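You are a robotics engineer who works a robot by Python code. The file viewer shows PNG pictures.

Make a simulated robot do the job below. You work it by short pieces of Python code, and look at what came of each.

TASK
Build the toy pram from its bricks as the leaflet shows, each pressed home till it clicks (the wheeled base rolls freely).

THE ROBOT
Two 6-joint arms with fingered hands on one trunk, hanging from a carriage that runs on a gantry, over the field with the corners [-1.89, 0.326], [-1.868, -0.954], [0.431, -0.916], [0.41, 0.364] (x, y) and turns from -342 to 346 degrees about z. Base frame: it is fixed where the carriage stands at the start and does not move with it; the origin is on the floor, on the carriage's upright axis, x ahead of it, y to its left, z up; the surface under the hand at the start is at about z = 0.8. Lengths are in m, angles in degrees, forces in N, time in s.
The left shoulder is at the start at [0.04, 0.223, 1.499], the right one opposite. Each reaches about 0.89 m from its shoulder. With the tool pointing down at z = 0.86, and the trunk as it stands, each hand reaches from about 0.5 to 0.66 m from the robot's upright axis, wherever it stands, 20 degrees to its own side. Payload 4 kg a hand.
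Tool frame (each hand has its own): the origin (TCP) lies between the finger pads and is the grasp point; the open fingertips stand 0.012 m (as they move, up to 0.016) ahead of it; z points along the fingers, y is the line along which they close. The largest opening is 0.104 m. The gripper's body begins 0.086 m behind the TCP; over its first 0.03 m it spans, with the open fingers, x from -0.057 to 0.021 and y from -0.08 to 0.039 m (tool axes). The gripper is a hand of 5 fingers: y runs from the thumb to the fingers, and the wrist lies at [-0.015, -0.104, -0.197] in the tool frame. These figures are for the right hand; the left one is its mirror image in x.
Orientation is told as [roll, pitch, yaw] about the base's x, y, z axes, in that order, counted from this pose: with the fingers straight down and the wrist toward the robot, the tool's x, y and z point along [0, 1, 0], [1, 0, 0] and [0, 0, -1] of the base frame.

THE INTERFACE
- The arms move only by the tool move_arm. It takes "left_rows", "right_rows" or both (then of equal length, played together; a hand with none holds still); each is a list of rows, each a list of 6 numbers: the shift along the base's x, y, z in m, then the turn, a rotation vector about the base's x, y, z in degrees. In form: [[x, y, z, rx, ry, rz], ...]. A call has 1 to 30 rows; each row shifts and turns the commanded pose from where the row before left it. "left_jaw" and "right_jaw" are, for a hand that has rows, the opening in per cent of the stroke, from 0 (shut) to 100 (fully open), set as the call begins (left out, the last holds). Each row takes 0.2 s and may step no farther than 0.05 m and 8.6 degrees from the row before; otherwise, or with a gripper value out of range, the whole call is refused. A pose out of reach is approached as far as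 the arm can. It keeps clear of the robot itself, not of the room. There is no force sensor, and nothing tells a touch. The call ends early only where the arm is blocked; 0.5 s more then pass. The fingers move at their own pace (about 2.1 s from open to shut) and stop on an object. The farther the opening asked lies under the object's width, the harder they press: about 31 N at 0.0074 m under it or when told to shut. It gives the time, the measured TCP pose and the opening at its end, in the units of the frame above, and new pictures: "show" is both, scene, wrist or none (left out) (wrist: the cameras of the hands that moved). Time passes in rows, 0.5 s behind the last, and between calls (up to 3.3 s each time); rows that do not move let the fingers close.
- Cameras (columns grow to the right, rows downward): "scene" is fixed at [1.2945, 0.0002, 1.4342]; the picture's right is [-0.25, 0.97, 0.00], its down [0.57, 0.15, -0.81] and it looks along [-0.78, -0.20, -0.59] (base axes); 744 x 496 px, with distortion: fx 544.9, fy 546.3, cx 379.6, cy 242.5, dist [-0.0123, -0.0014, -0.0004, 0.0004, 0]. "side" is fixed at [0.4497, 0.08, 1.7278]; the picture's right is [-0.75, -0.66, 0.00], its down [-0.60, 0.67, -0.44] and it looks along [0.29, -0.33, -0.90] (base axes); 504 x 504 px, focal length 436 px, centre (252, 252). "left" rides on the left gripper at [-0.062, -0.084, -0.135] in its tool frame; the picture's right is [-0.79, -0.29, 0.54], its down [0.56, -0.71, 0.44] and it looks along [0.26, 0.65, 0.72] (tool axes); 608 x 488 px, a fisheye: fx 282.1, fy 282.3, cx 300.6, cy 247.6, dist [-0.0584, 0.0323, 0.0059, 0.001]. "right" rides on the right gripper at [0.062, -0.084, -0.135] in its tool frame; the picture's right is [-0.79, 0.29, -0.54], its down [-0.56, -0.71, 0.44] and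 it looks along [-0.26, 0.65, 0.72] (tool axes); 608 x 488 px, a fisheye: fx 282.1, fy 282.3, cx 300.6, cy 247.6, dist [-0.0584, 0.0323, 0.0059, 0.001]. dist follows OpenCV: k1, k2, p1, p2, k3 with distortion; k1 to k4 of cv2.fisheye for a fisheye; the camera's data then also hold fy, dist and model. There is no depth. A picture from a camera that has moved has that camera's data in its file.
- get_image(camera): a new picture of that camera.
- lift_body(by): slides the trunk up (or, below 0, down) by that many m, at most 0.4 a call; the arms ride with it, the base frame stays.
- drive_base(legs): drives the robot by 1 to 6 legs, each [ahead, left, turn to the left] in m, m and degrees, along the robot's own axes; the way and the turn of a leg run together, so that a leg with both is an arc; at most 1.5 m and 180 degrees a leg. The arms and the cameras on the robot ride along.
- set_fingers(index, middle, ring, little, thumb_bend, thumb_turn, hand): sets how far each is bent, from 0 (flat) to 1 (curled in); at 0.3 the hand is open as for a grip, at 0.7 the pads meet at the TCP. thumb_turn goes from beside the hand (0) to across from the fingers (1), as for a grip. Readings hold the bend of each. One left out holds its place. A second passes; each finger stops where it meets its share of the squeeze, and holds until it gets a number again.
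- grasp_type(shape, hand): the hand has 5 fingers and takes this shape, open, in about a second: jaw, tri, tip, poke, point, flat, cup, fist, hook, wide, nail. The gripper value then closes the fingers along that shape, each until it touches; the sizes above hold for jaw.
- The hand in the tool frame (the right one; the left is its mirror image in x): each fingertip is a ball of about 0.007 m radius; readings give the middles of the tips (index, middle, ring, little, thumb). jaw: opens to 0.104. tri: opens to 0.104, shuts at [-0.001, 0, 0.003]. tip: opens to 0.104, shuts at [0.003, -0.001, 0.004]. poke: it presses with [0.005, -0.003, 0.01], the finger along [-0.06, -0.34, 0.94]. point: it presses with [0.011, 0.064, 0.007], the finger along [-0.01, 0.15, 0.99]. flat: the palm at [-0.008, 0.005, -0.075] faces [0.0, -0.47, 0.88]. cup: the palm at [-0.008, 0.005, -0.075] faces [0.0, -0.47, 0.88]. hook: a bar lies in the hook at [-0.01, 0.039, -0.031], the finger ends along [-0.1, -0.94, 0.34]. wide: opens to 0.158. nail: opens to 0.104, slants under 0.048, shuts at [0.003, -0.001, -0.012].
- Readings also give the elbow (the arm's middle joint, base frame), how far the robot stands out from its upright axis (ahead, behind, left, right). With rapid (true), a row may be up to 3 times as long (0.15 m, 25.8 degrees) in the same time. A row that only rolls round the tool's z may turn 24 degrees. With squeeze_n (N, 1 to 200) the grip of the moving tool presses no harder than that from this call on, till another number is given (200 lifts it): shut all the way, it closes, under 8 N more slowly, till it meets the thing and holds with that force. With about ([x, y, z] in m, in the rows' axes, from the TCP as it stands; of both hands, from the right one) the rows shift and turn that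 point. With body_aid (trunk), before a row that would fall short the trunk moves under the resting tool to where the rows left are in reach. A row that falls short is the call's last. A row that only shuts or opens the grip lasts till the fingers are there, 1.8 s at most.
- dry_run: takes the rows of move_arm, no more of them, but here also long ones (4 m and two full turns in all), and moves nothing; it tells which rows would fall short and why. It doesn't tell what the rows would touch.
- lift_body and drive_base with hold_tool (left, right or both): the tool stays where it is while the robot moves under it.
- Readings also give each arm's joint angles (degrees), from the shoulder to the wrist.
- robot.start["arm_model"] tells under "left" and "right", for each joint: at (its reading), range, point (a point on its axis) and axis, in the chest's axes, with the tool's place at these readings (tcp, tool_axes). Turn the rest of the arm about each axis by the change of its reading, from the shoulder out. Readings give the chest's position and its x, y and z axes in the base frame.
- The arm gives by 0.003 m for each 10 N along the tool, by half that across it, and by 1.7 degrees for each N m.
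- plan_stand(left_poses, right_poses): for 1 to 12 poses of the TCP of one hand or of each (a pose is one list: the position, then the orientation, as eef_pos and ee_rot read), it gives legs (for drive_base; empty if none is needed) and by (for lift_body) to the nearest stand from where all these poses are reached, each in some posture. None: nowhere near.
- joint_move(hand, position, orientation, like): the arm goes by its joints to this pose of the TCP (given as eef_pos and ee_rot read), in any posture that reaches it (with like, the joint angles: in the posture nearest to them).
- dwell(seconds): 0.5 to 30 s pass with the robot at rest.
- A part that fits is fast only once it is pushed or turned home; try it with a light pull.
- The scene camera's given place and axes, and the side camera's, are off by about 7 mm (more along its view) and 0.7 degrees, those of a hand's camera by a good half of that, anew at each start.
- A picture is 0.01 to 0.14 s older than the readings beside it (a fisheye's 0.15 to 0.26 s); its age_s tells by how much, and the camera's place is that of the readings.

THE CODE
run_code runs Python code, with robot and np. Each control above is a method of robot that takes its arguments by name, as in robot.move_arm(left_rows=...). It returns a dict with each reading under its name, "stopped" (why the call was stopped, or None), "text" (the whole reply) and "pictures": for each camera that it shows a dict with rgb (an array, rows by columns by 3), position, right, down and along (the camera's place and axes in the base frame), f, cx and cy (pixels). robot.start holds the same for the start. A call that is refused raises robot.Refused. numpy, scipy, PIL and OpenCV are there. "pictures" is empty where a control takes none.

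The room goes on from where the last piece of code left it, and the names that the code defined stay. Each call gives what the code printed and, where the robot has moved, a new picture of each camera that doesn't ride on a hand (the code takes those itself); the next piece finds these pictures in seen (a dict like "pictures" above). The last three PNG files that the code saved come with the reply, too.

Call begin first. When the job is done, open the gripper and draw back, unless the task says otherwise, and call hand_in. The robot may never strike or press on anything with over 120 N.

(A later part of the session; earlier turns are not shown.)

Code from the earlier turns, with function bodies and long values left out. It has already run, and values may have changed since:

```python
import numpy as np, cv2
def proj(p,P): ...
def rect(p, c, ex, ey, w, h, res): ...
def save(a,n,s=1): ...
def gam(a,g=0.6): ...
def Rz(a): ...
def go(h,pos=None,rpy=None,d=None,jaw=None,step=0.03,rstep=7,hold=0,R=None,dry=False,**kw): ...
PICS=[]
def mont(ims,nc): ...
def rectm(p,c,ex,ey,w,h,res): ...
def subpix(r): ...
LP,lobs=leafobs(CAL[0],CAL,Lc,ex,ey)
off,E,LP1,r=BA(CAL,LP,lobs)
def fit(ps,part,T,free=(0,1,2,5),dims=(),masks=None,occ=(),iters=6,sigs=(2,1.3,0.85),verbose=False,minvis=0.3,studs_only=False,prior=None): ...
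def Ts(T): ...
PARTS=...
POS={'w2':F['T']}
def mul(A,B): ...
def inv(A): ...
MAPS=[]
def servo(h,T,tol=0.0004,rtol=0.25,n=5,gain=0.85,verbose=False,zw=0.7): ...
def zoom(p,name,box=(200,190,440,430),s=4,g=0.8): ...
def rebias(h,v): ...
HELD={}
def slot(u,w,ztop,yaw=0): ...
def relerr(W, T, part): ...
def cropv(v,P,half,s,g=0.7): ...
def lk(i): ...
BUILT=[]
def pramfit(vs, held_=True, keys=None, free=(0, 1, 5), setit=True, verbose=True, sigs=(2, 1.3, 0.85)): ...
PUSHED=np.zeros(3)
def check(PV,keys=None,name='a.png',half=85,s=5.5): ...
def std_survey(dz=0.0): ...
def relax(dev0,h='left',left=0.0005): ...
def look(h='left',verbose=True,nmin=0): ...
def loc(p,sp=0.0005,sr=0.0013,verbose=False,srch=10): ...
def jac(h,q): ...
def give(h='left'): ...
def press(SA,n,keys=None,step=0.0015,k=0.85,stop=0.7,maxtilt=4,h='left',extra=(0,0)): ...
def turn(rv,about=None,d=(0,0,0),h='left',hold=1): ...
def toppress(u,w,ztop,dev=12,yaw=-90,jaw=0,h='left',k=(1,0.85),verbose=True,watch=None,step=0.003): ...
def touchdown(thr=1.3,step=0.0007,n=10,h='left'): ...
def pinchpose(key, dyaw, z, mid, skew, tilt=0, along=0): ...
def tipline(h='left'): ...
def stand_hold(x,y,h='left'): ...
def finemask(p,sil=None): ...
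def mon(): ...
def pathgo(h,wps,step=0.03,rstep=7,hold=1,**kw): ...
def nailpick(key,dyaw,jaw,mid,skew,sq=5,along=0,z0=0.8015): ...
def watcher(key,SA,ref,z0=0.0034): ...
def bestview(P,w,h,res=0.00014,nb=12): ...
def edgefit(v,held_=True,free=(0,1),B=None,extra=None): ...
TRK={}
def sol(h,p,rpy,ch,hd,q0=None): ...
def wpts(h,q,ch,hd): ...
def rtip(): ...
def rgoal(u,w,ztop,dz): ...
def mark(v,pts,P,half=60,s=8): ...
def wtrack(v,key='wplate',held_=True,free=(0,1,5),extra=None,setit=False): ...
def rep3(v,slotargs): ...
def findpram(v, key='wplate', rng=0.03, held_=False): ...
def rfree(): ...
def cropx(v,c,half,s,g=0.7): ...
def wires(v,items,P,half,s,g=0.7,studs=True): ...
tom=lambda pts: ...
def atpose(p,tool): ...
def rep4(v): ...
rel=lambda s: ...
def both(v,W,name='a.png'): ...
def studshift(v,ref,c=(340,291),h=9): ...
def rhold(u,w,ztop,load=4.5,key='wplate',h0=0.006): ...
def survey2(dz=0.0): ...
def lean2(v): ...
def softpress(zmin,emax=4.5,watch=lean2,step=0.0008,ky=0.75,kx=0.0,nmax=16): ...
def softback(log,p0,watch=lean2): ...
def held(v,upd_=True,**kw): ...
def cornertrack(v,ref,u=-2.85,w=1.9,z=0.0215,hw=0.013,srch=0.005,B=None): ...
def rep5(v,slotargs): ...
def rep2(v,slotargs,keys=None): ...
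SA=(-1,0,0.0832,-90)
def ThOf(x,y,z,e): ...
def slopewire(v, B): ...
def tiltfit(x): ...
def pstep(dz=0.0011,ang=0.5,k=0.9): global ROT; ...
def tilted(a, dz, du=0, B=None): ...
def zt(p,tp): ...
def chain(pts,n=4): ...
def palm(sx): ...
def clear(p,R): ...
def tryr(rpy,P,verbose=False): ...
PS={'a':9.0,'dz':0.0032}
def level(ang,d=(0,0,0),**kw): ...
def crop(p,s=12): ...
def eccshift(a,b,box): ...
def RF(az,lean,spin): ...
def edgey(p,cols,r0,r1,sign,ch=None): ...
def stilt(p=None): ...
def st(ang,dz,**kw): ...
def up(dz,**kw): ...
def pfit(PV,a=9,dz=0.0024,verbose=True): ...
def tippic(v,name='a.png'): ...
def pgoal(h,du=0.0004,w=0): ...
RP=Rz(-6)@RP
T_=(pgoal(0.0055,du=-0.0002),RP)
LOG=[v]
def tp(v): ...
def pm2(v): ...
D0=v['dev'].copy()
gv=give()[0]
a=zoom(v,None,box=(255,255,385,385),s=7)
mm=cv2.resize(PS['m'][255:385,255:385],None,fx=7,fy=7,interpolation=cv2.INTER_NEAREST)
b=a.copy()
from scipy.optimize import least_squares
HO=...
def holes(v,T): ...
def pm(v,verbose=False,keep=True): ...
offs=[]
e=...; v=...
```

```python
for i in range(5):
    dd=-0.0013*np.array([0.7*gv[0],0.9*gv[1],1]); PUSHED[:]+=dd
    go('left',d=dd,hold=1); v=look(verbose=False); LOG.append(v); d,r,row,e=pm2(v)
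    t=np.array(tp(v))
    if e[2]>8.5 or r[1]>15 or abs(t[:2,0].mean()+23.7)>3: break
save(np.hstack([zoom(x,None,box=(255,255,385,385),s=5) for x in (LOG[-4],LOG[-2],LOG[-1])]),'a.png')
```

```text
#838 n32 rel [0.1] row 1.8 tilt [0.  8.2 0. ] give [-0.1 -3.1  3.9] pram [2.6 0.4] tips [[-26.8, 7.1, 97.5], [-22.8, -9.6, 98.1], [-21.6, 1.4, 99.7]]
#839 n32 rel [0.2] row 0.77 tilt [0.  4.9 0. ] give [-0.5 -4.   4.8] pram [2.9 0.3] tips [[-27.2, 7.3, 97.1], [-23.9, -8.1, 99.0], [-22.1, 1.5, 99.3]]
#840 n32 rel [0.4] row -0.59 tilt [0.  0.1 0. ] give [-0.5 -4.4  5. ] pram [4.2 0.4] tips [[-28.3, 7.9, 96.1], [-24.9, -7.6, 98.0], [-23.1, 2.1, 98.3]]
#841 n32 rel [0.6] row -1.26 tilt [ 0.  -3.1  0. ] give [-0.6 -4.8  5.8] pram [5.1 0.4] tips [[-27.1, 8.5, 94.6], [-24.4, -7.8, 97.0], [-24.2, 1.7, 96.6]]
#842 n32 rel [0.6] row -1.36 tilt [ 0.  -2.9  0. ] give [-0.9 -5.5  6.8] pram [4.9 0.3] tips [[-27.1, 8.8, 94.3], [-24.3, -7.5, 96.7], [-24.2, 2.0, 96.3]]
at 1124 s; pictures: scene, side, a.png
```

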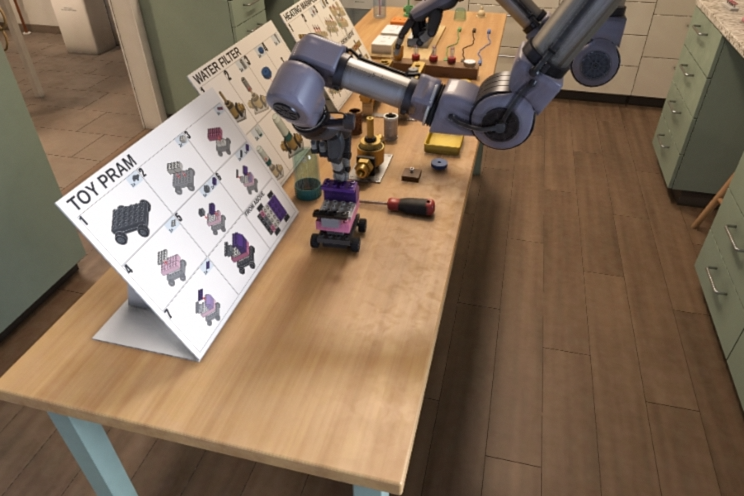

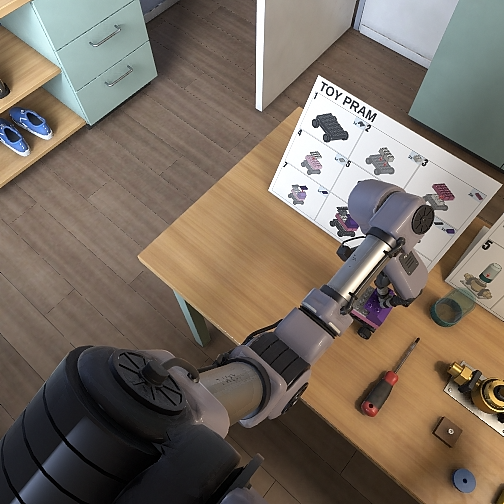

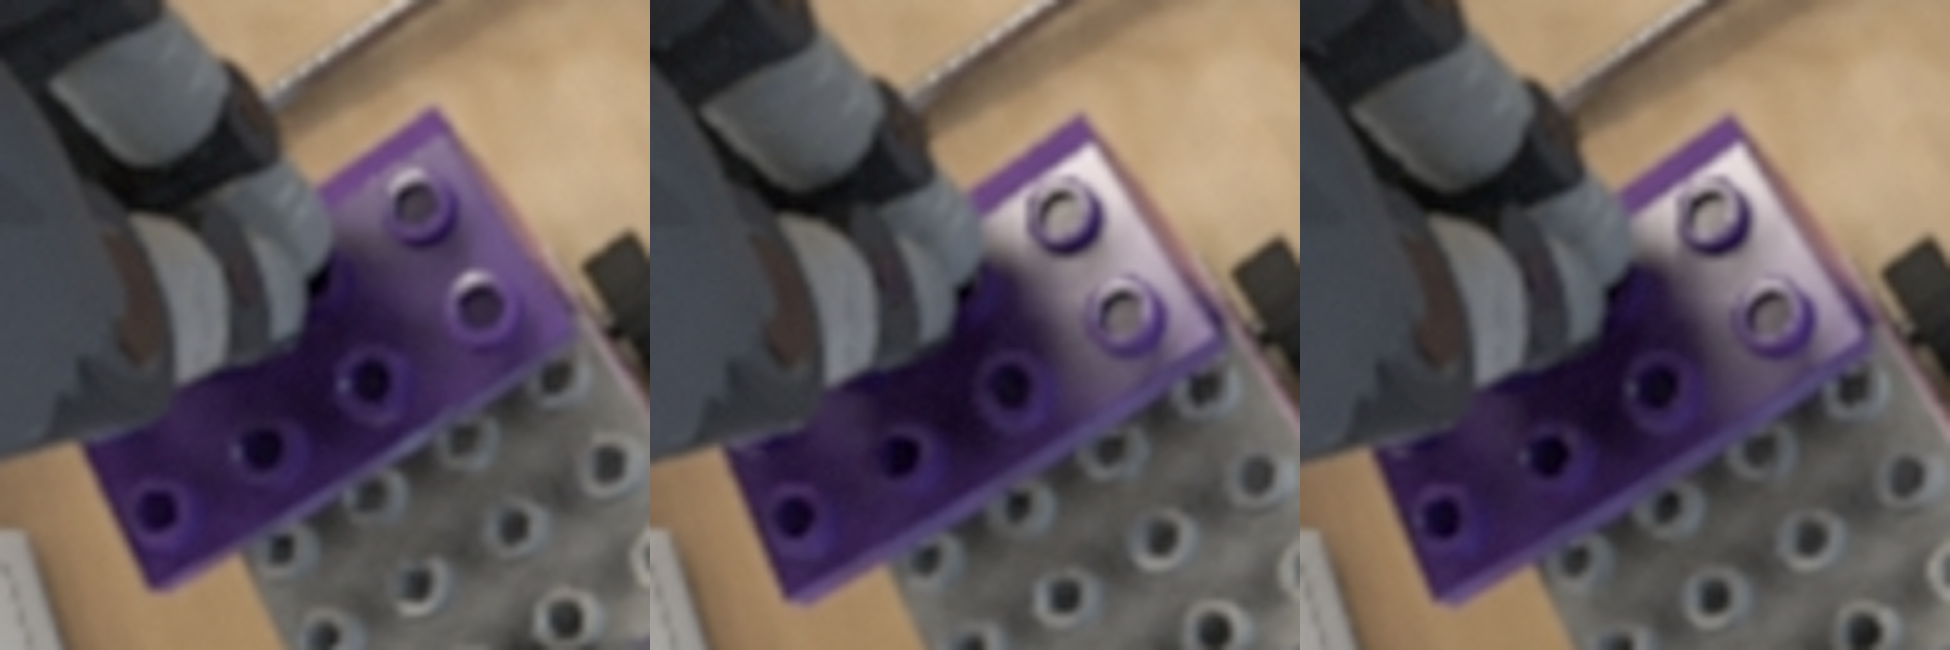

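```python
e=v['dev']-D0; back=np.array([-0.1*e[2],-0.85*e[2],e[2]])*1e-3
go('left',d=back,step=0.0015,hold=0); go('left',d=[0,0,0.006],step=0.002); go('left',d=[0,0,0.025],step=0.01,hold=1); PUSHED[:]=0
v=look(); rebias('left',v); B=wtrack(v,'wplate',held_=False); POS['base']=B; TRK['B']=B; print(Ts(B))
go('left',[0.56,-0.28,0.975],rpy=[0,0,-125],step=0.025,jaw=30)
PV=survey2(0.02)
if not any(b[0]=='pplate' for b in BUILT): BUILT.append(('pplate',)+SA)
B=pramfit(PV,held_=False,keys=['wplate','grey','black','pink2'],verbose=False); F=pfit(PV,0,0.0)
check(PV,half=95,s=4.8)
save(mont([cropv(v,slot(-1,0,0.075,0)[0],55,8) for v in PV],2),'b.png')
```

```text
#843 n=35 tool [ 449.7 -304.4  959. ] [ -5.39   0.52 179.12] dev [ 0.2 -1.4 -1. ] [ 0.17 -0.05  0.04] w 0.0
[ 473.1  -303.49  830.  ] [0.   0.   4.85]
pplate False [-0.06  0.2   0.07] [-0.28 -0.    0.06] row 0.07 [0.07 0.07 0.1 ]
pplate True [0.06 0.17 0.18] [-0.41  0.2   0.19] row 0.21 [0.07 0.07 0.1 ]
pram [ 473.42 -303.91  830.  ] [0.   0.   4.98]
   base off [-0.33 -0.34 -0.29] [ 0.03 -0.14 -0.29] sd [0.49 0.41 0.8 ] 2
   w2 off [0. 0. 0.] [ 0.  0. -0.] sd [3. 3. 3.] 0
   w1 off [0. 0. 0.] [ 0.  0. -0.] sd [3. 3. 3.] 0
   pink1 off [0. 0. 0.] [ 0.  0. -0.] sd [3. 3. 3.] 0
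   pink2 off [ 0.18  0.28 -0.62] [ 1.04 -1.15  0.41] sd [0.2  0.45 0.68] 4
   wplate off [0.14 0.07 0.08] [ 0.12 -0.41  0.12] sd [0.1  0.13 0.21] 4
   pbrick off [0. 0. 0.] [0. 0. 0.] sd [3. 3. 3.] 1
   grey off [ 0.24 -0.06  0.63] [-1.03 -2.67  0.17] sd [0.12 0.15 0.27] 4
   black off [-0.01  0.07  0.41] [-0.46 -0.35  0.23] sd [0.09 0.13 0.22] 4
   slope off [0. 0. 0.] [0. 0. 0.] sd [3. 3. 3.] 3
   pplate off [0.08 0.14 0.17] [-0.44  0.13  0.24] sd [0.07 0.07 0.1 ] 4
at 1141 s; pictures: scene, side, a.png, b.png
```

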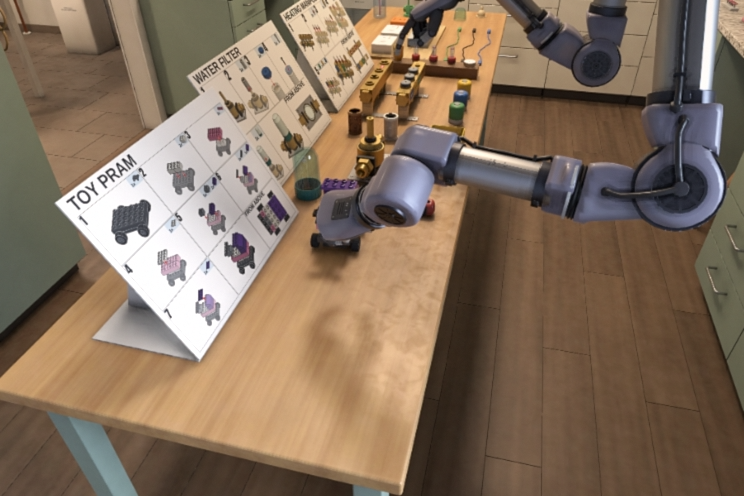

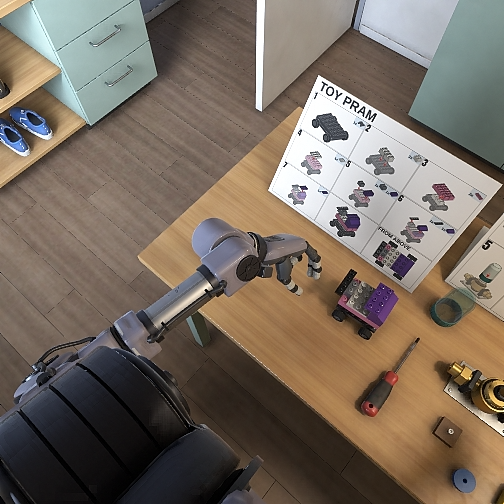

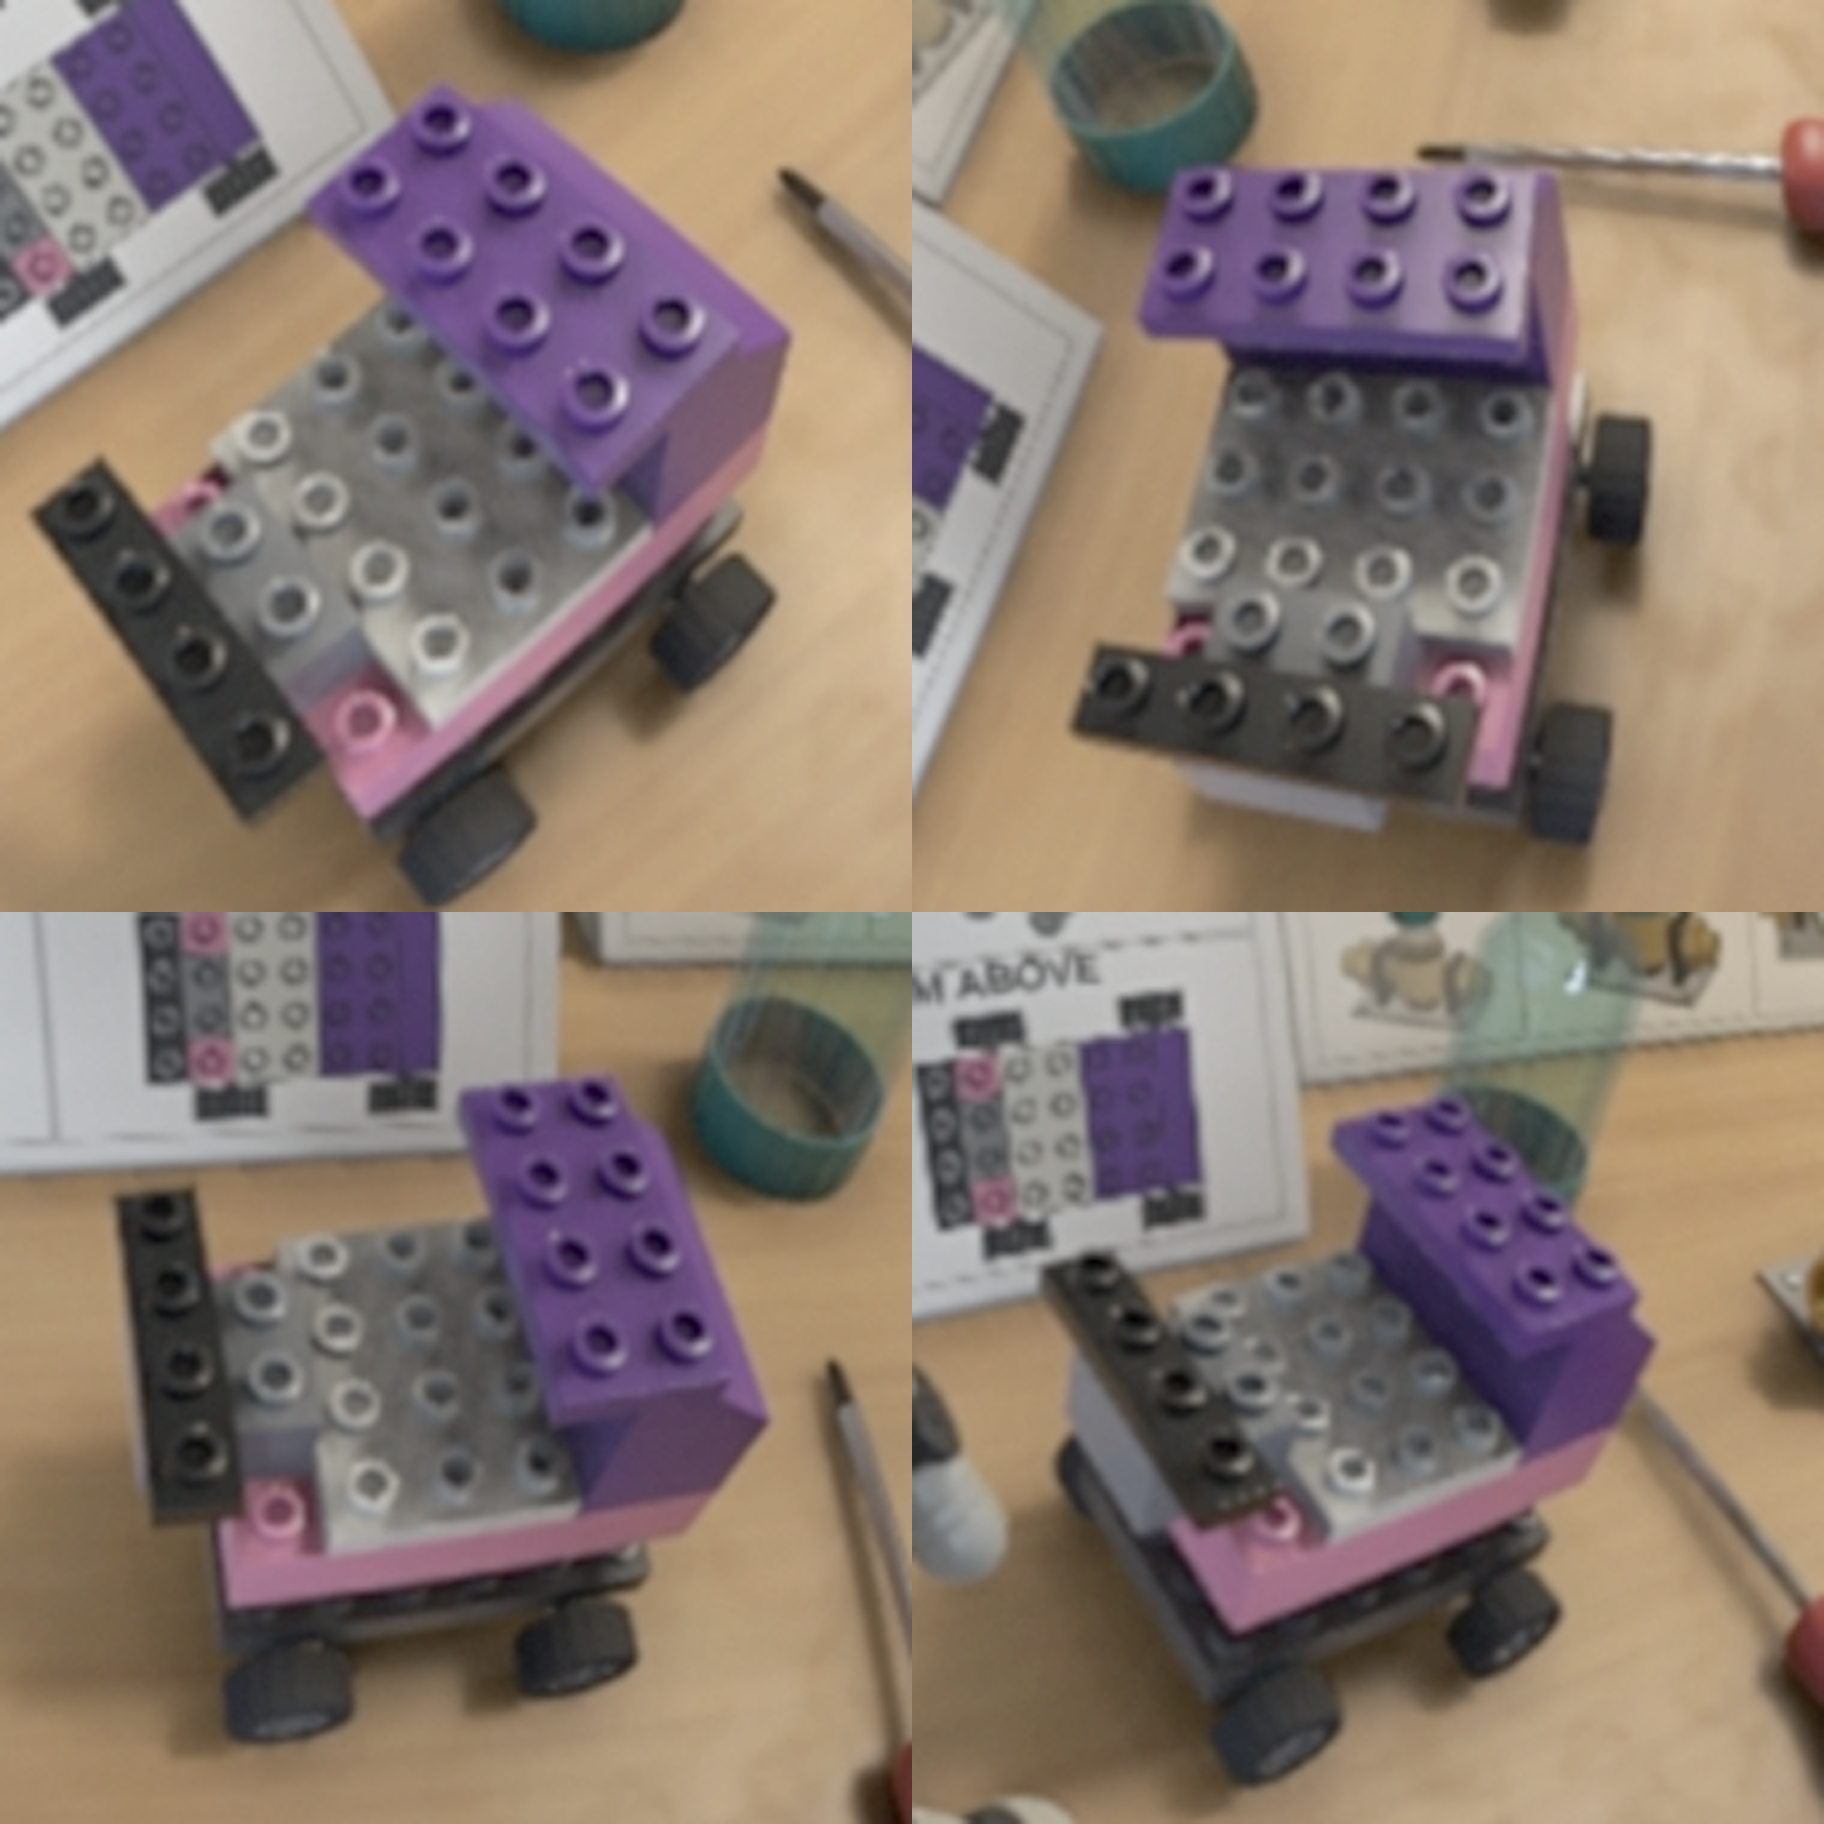

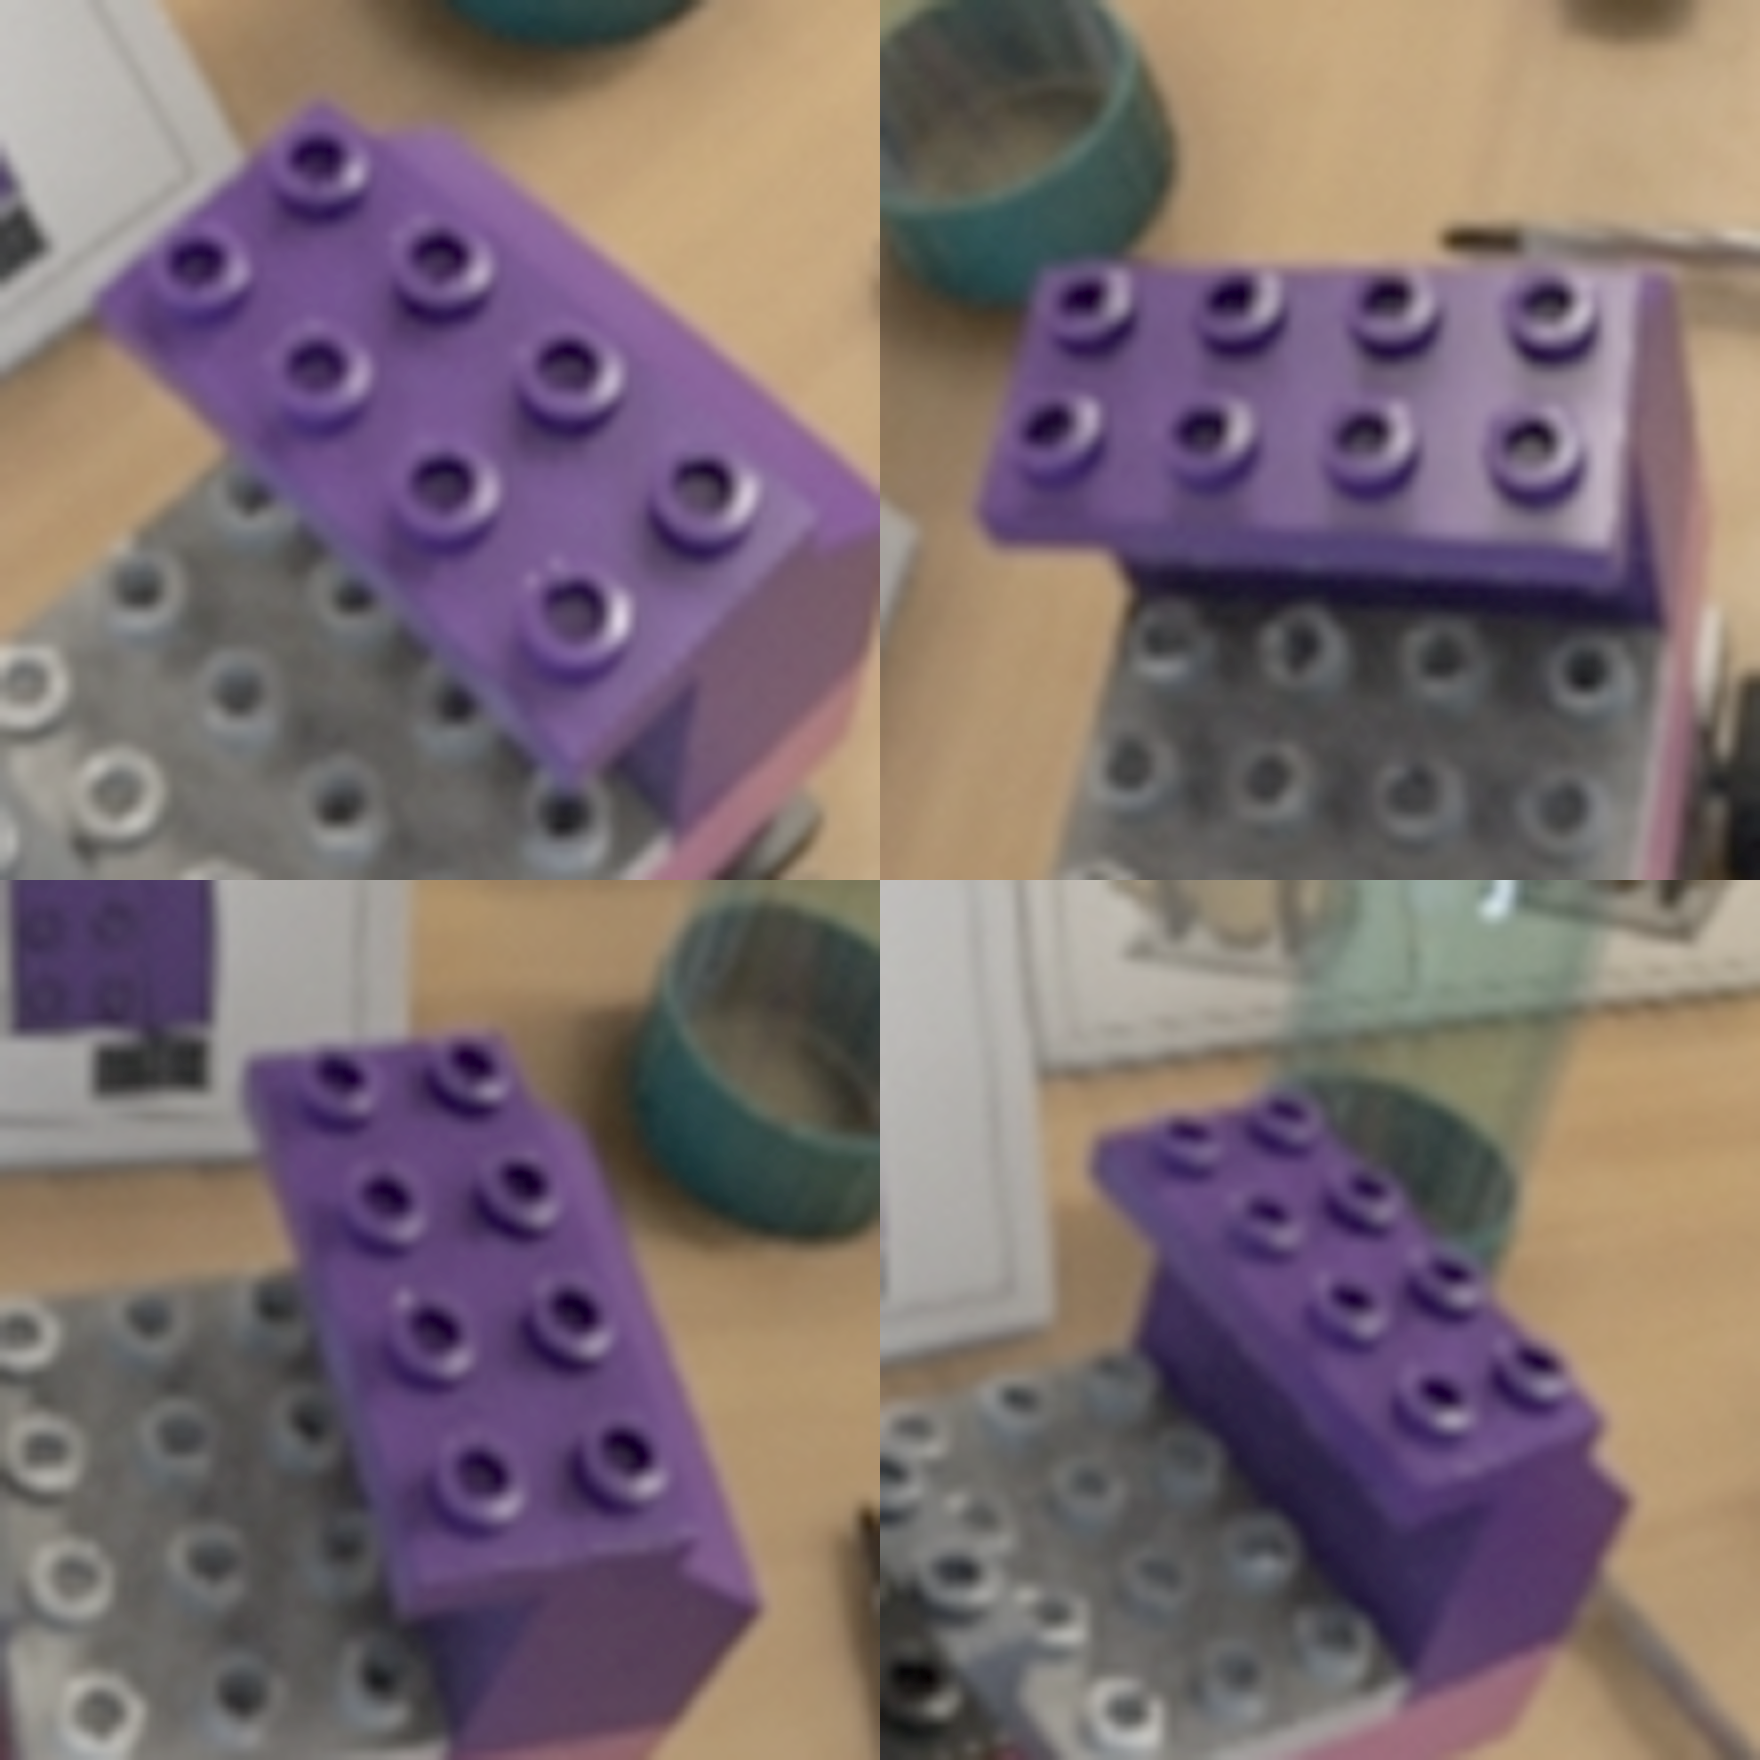

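```python
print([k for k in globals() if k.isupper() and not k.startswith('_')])
go('left',[0.575,-0.215,0.90],rpy=[0,-10,-90],step=0.02)
go('left',[0.555,-0.215,0.845],rpy=[0,-32,-92],dry=True)
go('left',[0.555,-0.215,0.845],rpy=[0,-32,-92],step=0.015,rstep=5,hold=3); v=look(); vs1=[v]+[look(verbose=False) for i in range(3)]
print(np.round(v['position'],3))
av=dict(v); av['rgb']=np.mean([x['rgb'].astype(float) for x in vs1],0).round().astype(np.uint8)
B=POS['base']; c=mul(B,(np.array([0.004,0.032,0.03]),np.eye(3)))[0]
a=rect(av,c,-B[1][:,0],np.array([0,0,-1.]),0.15,0.14,0.00012); save(gam(np.clip(a,0,255).astype(np.uint8),0.7),'a.png'); save(gam(av['rgb'],0.8),'b.png')
```

```text
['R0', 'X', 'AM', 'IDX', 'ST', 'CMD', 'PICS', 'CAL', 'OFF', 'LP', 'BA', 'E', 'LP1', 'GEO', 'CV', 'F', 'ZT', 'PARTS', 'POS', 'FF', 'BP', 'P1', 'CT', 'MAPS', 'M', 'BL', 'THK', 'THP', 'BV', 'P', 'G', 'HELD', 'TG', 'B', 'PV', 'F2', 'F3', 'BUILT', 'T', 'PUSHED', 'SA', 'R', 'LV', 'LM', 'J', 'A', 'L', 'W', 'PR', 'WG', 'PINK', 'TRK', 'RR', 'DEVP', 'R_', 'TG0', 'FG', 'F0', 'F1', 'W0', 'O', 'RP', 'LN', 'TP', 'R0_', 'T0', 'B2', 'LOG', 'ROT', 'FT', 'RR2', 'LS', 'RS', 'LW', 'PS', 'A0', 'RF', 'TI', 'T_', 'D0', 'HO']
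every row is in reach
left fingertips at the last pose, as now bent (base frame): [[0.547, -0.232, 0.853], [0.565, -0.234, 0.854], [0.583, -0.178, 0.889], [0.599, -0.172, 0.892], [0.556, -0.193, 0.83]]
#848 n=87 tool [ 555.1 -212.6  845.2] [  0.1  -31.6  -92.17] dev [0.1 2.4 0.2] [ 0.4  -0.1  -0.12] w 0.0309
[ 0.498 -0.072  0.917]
at 1144 s; pictures: scene, side, a.png, b.png
```

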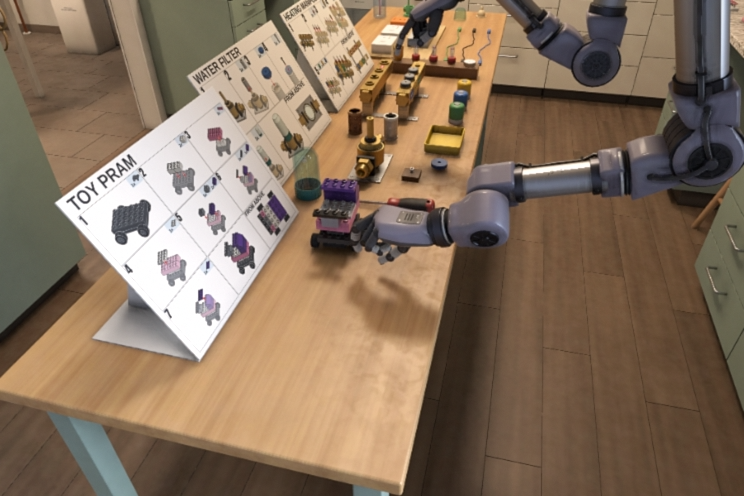

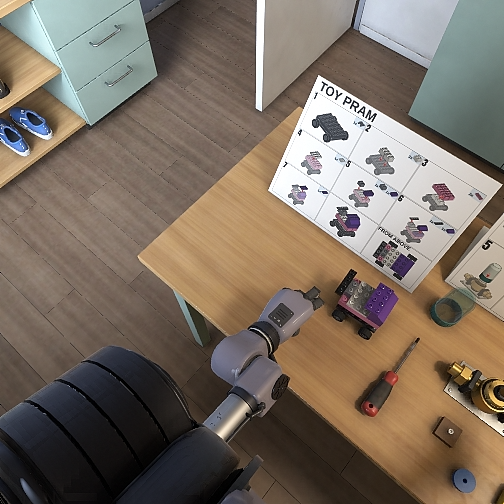

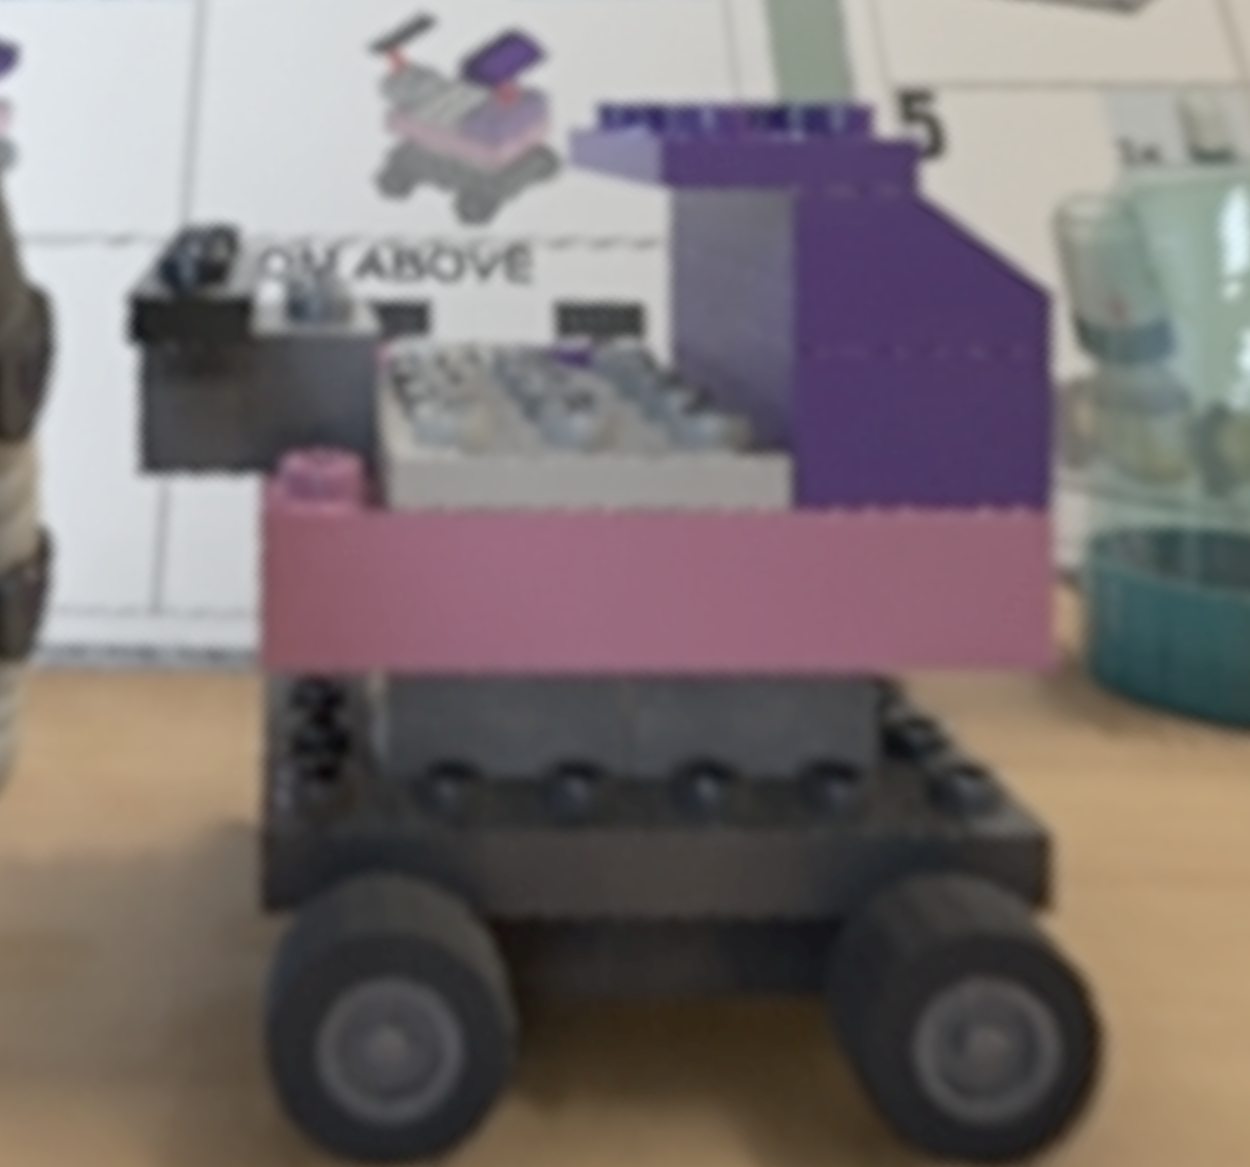

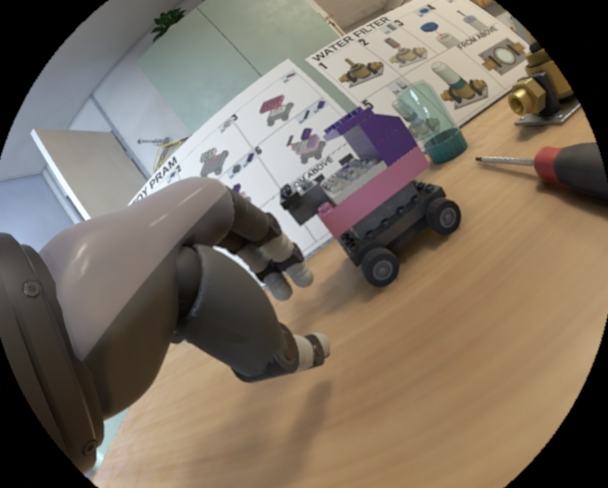

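```python
go('left',[0.58,-0.21,0.93],rpy=[0,-10,-90],step=0.02,hold=1)
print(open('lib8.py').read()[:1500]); print(type(MAPS),len(MAPS)); m0=MAPS[0] if isinstance(MAPS,list) else list(MAPS.values())[0]; print({k:(getattr(x,'shape',None) or type(x)) for k,x in m0.items()}); print(LP,LP1)
```

```text
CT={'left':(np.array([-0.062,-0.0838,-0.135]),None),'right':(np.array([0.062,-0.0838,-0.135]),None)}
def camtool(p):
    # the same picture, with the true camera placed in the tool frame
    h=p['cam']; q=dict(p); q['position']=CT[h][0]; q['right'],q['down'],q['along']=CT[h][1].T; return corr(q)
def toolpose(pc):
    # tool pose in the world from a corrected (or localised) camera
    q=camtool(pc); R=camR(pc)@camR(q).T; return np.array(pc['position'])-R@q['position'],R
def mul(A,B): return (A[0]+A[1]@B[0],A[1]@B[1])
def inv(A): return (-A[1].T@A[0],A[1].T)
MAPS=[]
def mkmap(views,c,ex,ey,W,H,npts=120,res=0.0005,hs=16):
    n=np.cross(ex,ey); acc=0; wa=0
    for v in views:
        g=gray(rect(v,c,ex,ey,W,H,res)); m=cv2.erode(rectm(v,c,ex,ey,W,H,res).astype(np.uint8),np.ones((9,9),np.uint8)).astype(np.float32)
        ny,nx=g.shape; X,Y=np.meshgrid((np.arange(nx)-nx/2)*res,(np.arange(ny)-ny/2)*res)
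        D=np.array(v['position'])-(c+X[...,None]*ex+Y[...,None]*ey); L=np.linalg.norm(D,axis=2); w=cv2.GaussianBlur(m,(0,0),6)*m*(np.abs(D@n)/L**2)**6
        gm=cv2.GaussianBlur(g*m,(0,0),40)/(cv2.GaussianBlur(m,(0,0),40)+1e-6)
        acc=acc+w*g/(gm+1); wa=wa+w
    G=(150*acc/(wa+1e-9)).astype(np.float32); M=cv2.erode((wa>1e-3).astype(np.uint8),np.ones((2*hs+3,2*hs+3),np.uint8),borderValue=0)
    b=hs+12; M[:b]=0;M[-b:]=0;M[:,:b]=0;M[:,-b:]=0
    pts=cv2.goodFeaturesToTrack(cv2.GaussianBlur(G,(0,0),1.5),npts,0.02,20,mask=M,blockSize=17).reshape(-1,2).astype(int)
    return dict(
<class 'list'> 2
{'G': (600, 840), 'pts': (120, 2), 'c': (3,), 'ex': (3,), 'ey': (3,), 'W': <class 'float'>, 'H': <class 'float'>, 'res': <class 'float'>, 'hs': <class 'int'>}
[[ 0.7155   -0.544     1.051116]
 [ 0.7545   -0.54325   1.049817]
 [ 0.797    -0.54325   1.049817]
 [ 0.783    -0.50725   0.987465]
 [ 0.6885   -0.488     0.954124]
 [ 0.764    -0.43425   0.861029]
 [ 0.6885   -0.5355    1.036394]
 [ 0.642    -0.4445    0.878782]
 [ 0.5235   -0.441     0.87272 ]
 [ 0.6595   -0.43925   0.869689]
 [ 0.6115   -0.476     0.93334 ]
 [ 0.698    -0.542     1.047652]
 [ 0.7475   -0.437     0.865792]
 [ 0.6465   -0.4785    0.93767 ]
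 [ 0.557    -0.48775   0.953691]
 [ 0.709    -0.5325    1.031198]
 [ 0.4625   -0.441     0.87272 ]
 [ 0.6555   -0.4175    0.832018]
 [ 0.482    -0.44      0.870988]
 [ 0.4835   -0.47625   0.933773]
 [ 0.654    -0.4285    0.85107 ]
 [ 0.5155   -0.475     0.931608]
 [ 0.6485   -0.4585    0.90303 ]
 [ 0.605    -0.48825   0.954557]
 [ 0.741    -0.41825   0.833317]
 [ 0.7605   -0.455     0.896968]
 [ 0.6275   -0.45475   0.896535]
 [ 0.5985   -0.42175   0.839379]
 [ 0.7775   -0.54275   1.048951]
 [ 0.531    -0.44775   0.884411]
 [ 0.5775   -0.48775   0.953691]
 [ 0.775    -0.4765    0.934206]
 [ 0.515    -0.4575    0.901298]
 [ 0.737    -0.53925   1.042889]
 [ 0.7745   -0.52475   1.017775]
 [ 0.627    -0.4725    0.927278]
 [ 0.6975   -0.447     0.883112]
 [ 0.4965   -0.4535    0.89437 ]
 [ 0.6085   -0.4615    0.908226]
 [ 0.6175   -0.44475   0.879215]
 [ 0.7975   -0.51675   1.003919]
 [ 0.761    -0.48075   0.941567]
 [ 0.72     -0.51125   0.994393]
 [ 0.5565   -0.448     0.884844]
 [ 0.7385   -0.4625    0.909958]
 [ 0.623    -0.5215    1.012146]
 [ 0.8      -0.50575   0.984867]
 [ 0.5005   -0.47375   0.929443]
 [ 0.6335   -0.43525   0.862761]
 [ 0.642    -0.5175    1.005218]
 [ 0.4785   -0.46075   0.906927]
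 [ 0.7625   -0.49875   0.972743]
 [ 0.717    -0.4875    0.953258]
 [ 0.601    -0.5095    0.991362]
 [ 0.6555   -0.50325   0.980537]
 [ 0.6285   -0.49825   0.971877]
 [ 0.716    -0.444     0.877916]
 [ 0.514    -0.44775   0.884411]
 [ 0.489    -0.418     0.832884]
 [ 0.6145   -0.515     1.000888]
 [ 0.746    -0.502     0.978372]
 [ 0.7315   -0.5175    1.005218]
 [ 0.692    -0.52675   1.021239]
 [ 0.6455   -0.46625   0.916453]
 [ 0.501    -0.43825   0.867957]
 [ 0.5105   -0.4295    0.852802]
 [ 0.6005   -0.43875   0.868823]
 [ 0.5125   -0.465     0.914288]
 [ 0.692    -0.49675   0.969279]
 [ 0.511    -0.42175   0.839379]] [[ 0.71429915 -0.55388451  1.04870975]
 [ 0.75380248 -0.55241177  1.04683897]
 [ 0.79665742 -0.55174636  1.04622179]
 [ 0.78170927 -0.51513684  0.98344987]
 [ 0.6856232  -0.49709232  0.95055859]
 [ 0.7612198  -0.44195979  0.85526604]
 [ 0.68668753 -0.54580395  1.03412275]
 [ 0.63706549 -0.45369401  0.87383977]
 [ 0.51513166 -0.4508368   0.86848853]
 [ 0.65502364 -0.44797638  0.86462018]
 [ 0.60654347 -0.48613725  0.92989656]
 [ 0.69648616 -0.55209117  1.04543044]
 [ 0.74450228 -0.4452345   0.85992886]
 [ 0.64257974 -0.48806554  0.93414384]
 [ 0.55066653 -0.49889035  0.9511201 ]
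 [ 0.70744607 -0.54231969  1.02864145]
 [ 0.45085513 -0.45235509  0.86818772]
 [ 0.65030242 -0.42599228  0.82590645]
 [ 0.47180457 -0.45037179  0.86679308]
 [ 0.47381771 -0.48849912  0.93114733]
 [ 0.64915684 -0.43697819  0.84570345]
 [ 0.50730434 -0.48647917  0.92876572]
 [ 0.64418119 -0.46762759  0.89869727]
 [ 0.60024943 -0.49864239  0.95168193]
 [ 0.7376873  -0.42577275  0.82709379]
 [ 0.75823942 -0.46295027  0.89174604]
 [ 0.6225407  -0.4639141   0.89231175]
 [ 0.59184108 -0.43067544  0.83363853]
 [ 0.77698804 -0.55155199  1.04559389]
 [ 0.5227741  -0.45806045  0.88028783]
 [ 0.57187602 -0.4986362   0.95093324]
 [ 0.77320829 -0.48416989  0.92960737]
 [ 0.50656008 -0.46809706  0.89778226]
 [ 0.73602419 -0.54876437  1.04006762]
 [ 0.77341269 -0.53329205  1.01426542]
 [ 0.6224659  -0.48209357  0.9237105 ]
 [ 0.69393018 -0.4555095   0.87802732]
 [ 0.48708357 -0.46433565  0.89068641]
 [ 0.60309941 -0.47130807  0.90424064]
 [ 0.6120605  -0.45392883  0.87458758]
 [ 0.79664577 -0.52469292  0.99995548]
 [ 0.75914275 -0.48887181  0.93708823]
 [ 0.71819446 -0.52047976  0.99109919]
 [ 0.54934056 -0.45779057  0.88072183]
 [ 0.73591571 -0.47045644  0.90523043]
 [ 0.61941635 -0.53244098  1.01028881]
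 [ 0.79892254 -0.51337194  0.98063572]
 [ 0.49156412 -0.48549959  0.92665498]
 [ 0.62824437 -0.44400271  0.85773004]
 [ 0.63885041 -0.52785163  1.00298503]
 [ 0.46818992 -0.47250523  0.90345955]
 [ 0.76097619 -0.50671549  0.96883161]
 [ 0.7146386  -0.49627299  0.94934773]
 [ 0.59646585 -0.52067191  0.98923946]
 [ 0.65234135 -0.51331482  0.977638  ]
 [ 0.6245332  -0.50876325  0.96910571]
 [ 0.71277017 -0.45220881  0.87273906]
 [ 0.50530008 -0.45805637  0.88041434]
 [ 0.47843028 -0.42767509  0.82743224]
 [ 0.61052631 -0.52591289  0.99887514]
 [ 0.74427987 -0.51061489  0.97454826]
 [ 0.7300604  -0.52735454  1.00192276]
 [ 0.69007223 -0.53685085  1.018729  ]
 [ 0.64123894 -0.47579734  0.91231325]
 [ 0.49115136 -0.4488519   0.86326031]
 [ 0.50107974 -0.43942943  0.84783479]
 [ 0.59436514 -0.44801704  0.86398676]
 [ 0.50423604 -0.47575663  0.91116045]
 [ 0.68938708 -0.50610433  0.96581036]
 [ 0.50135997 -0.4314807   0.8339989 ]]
at 1146 s; pictures: scene, side
```

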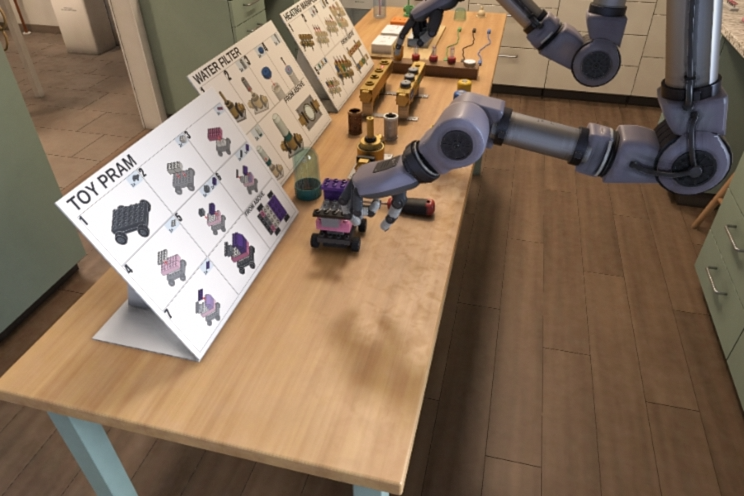

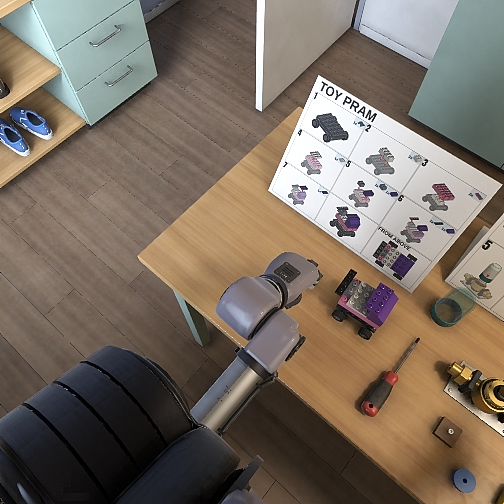

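```python
m0=MAPS[0]; c,ex,ey,W_,H_=m0['c'],m0['ex'],m0['ey'],m0['W'],m0['H']; n=np.cross(ex,ey); res=0.00025; acc=0; wa=0; used=0
sel=[]
for p in PICS:
    if p['cam']!='left': continue
    if any(np.linalg.norm(np.array(p['position'])-np.array(s['position']))<0.035 for s in sel): continue
    sel.append(p)
print(len(sel))
for p in sel:
    if p['position'][0]<0.58 and p['position'][2]<1.1 and p['position'][1]>-0.1: continue
    try: vv=loc(p)
    except Exception: continue
    if vv['n']<60: continue
    g=rect(vv,c,ex,ey,W_,H_,res).astype(np.float32); m=cv2.erode(rectm(vv,c,ex,ey,W_,H_,res).astype(np.uint8),np.ones((25,25),np.uint8)).astype(np.float32)
    ny,nx=m.shape; Xg,Yg=np.meshgrid((np.arange(nx)-nx/2)*res,(np.arange(ny)-ny/2)*res)
    D=np.array(vv['position'])-(c+Xg[...,None]*ex+Yg[...,None]*ey); L_=np.linalg.norm(D,axis=2); w=cv2.GaussianBlur(m,(0,0),10)*m*(np.abs(D@n)/L_**2)**8
    acc=acc+w[...,None]*g; wa=wa+w; used+=1
im=np.clip(acc/(wa[...,None]+1e-9),0,255).astype(np.uint8); print(used,im.shape); save(im,'a.png')
```

```text
65
33 (1200, 1680, 3)
at 1146 s; pictures: a.png
```

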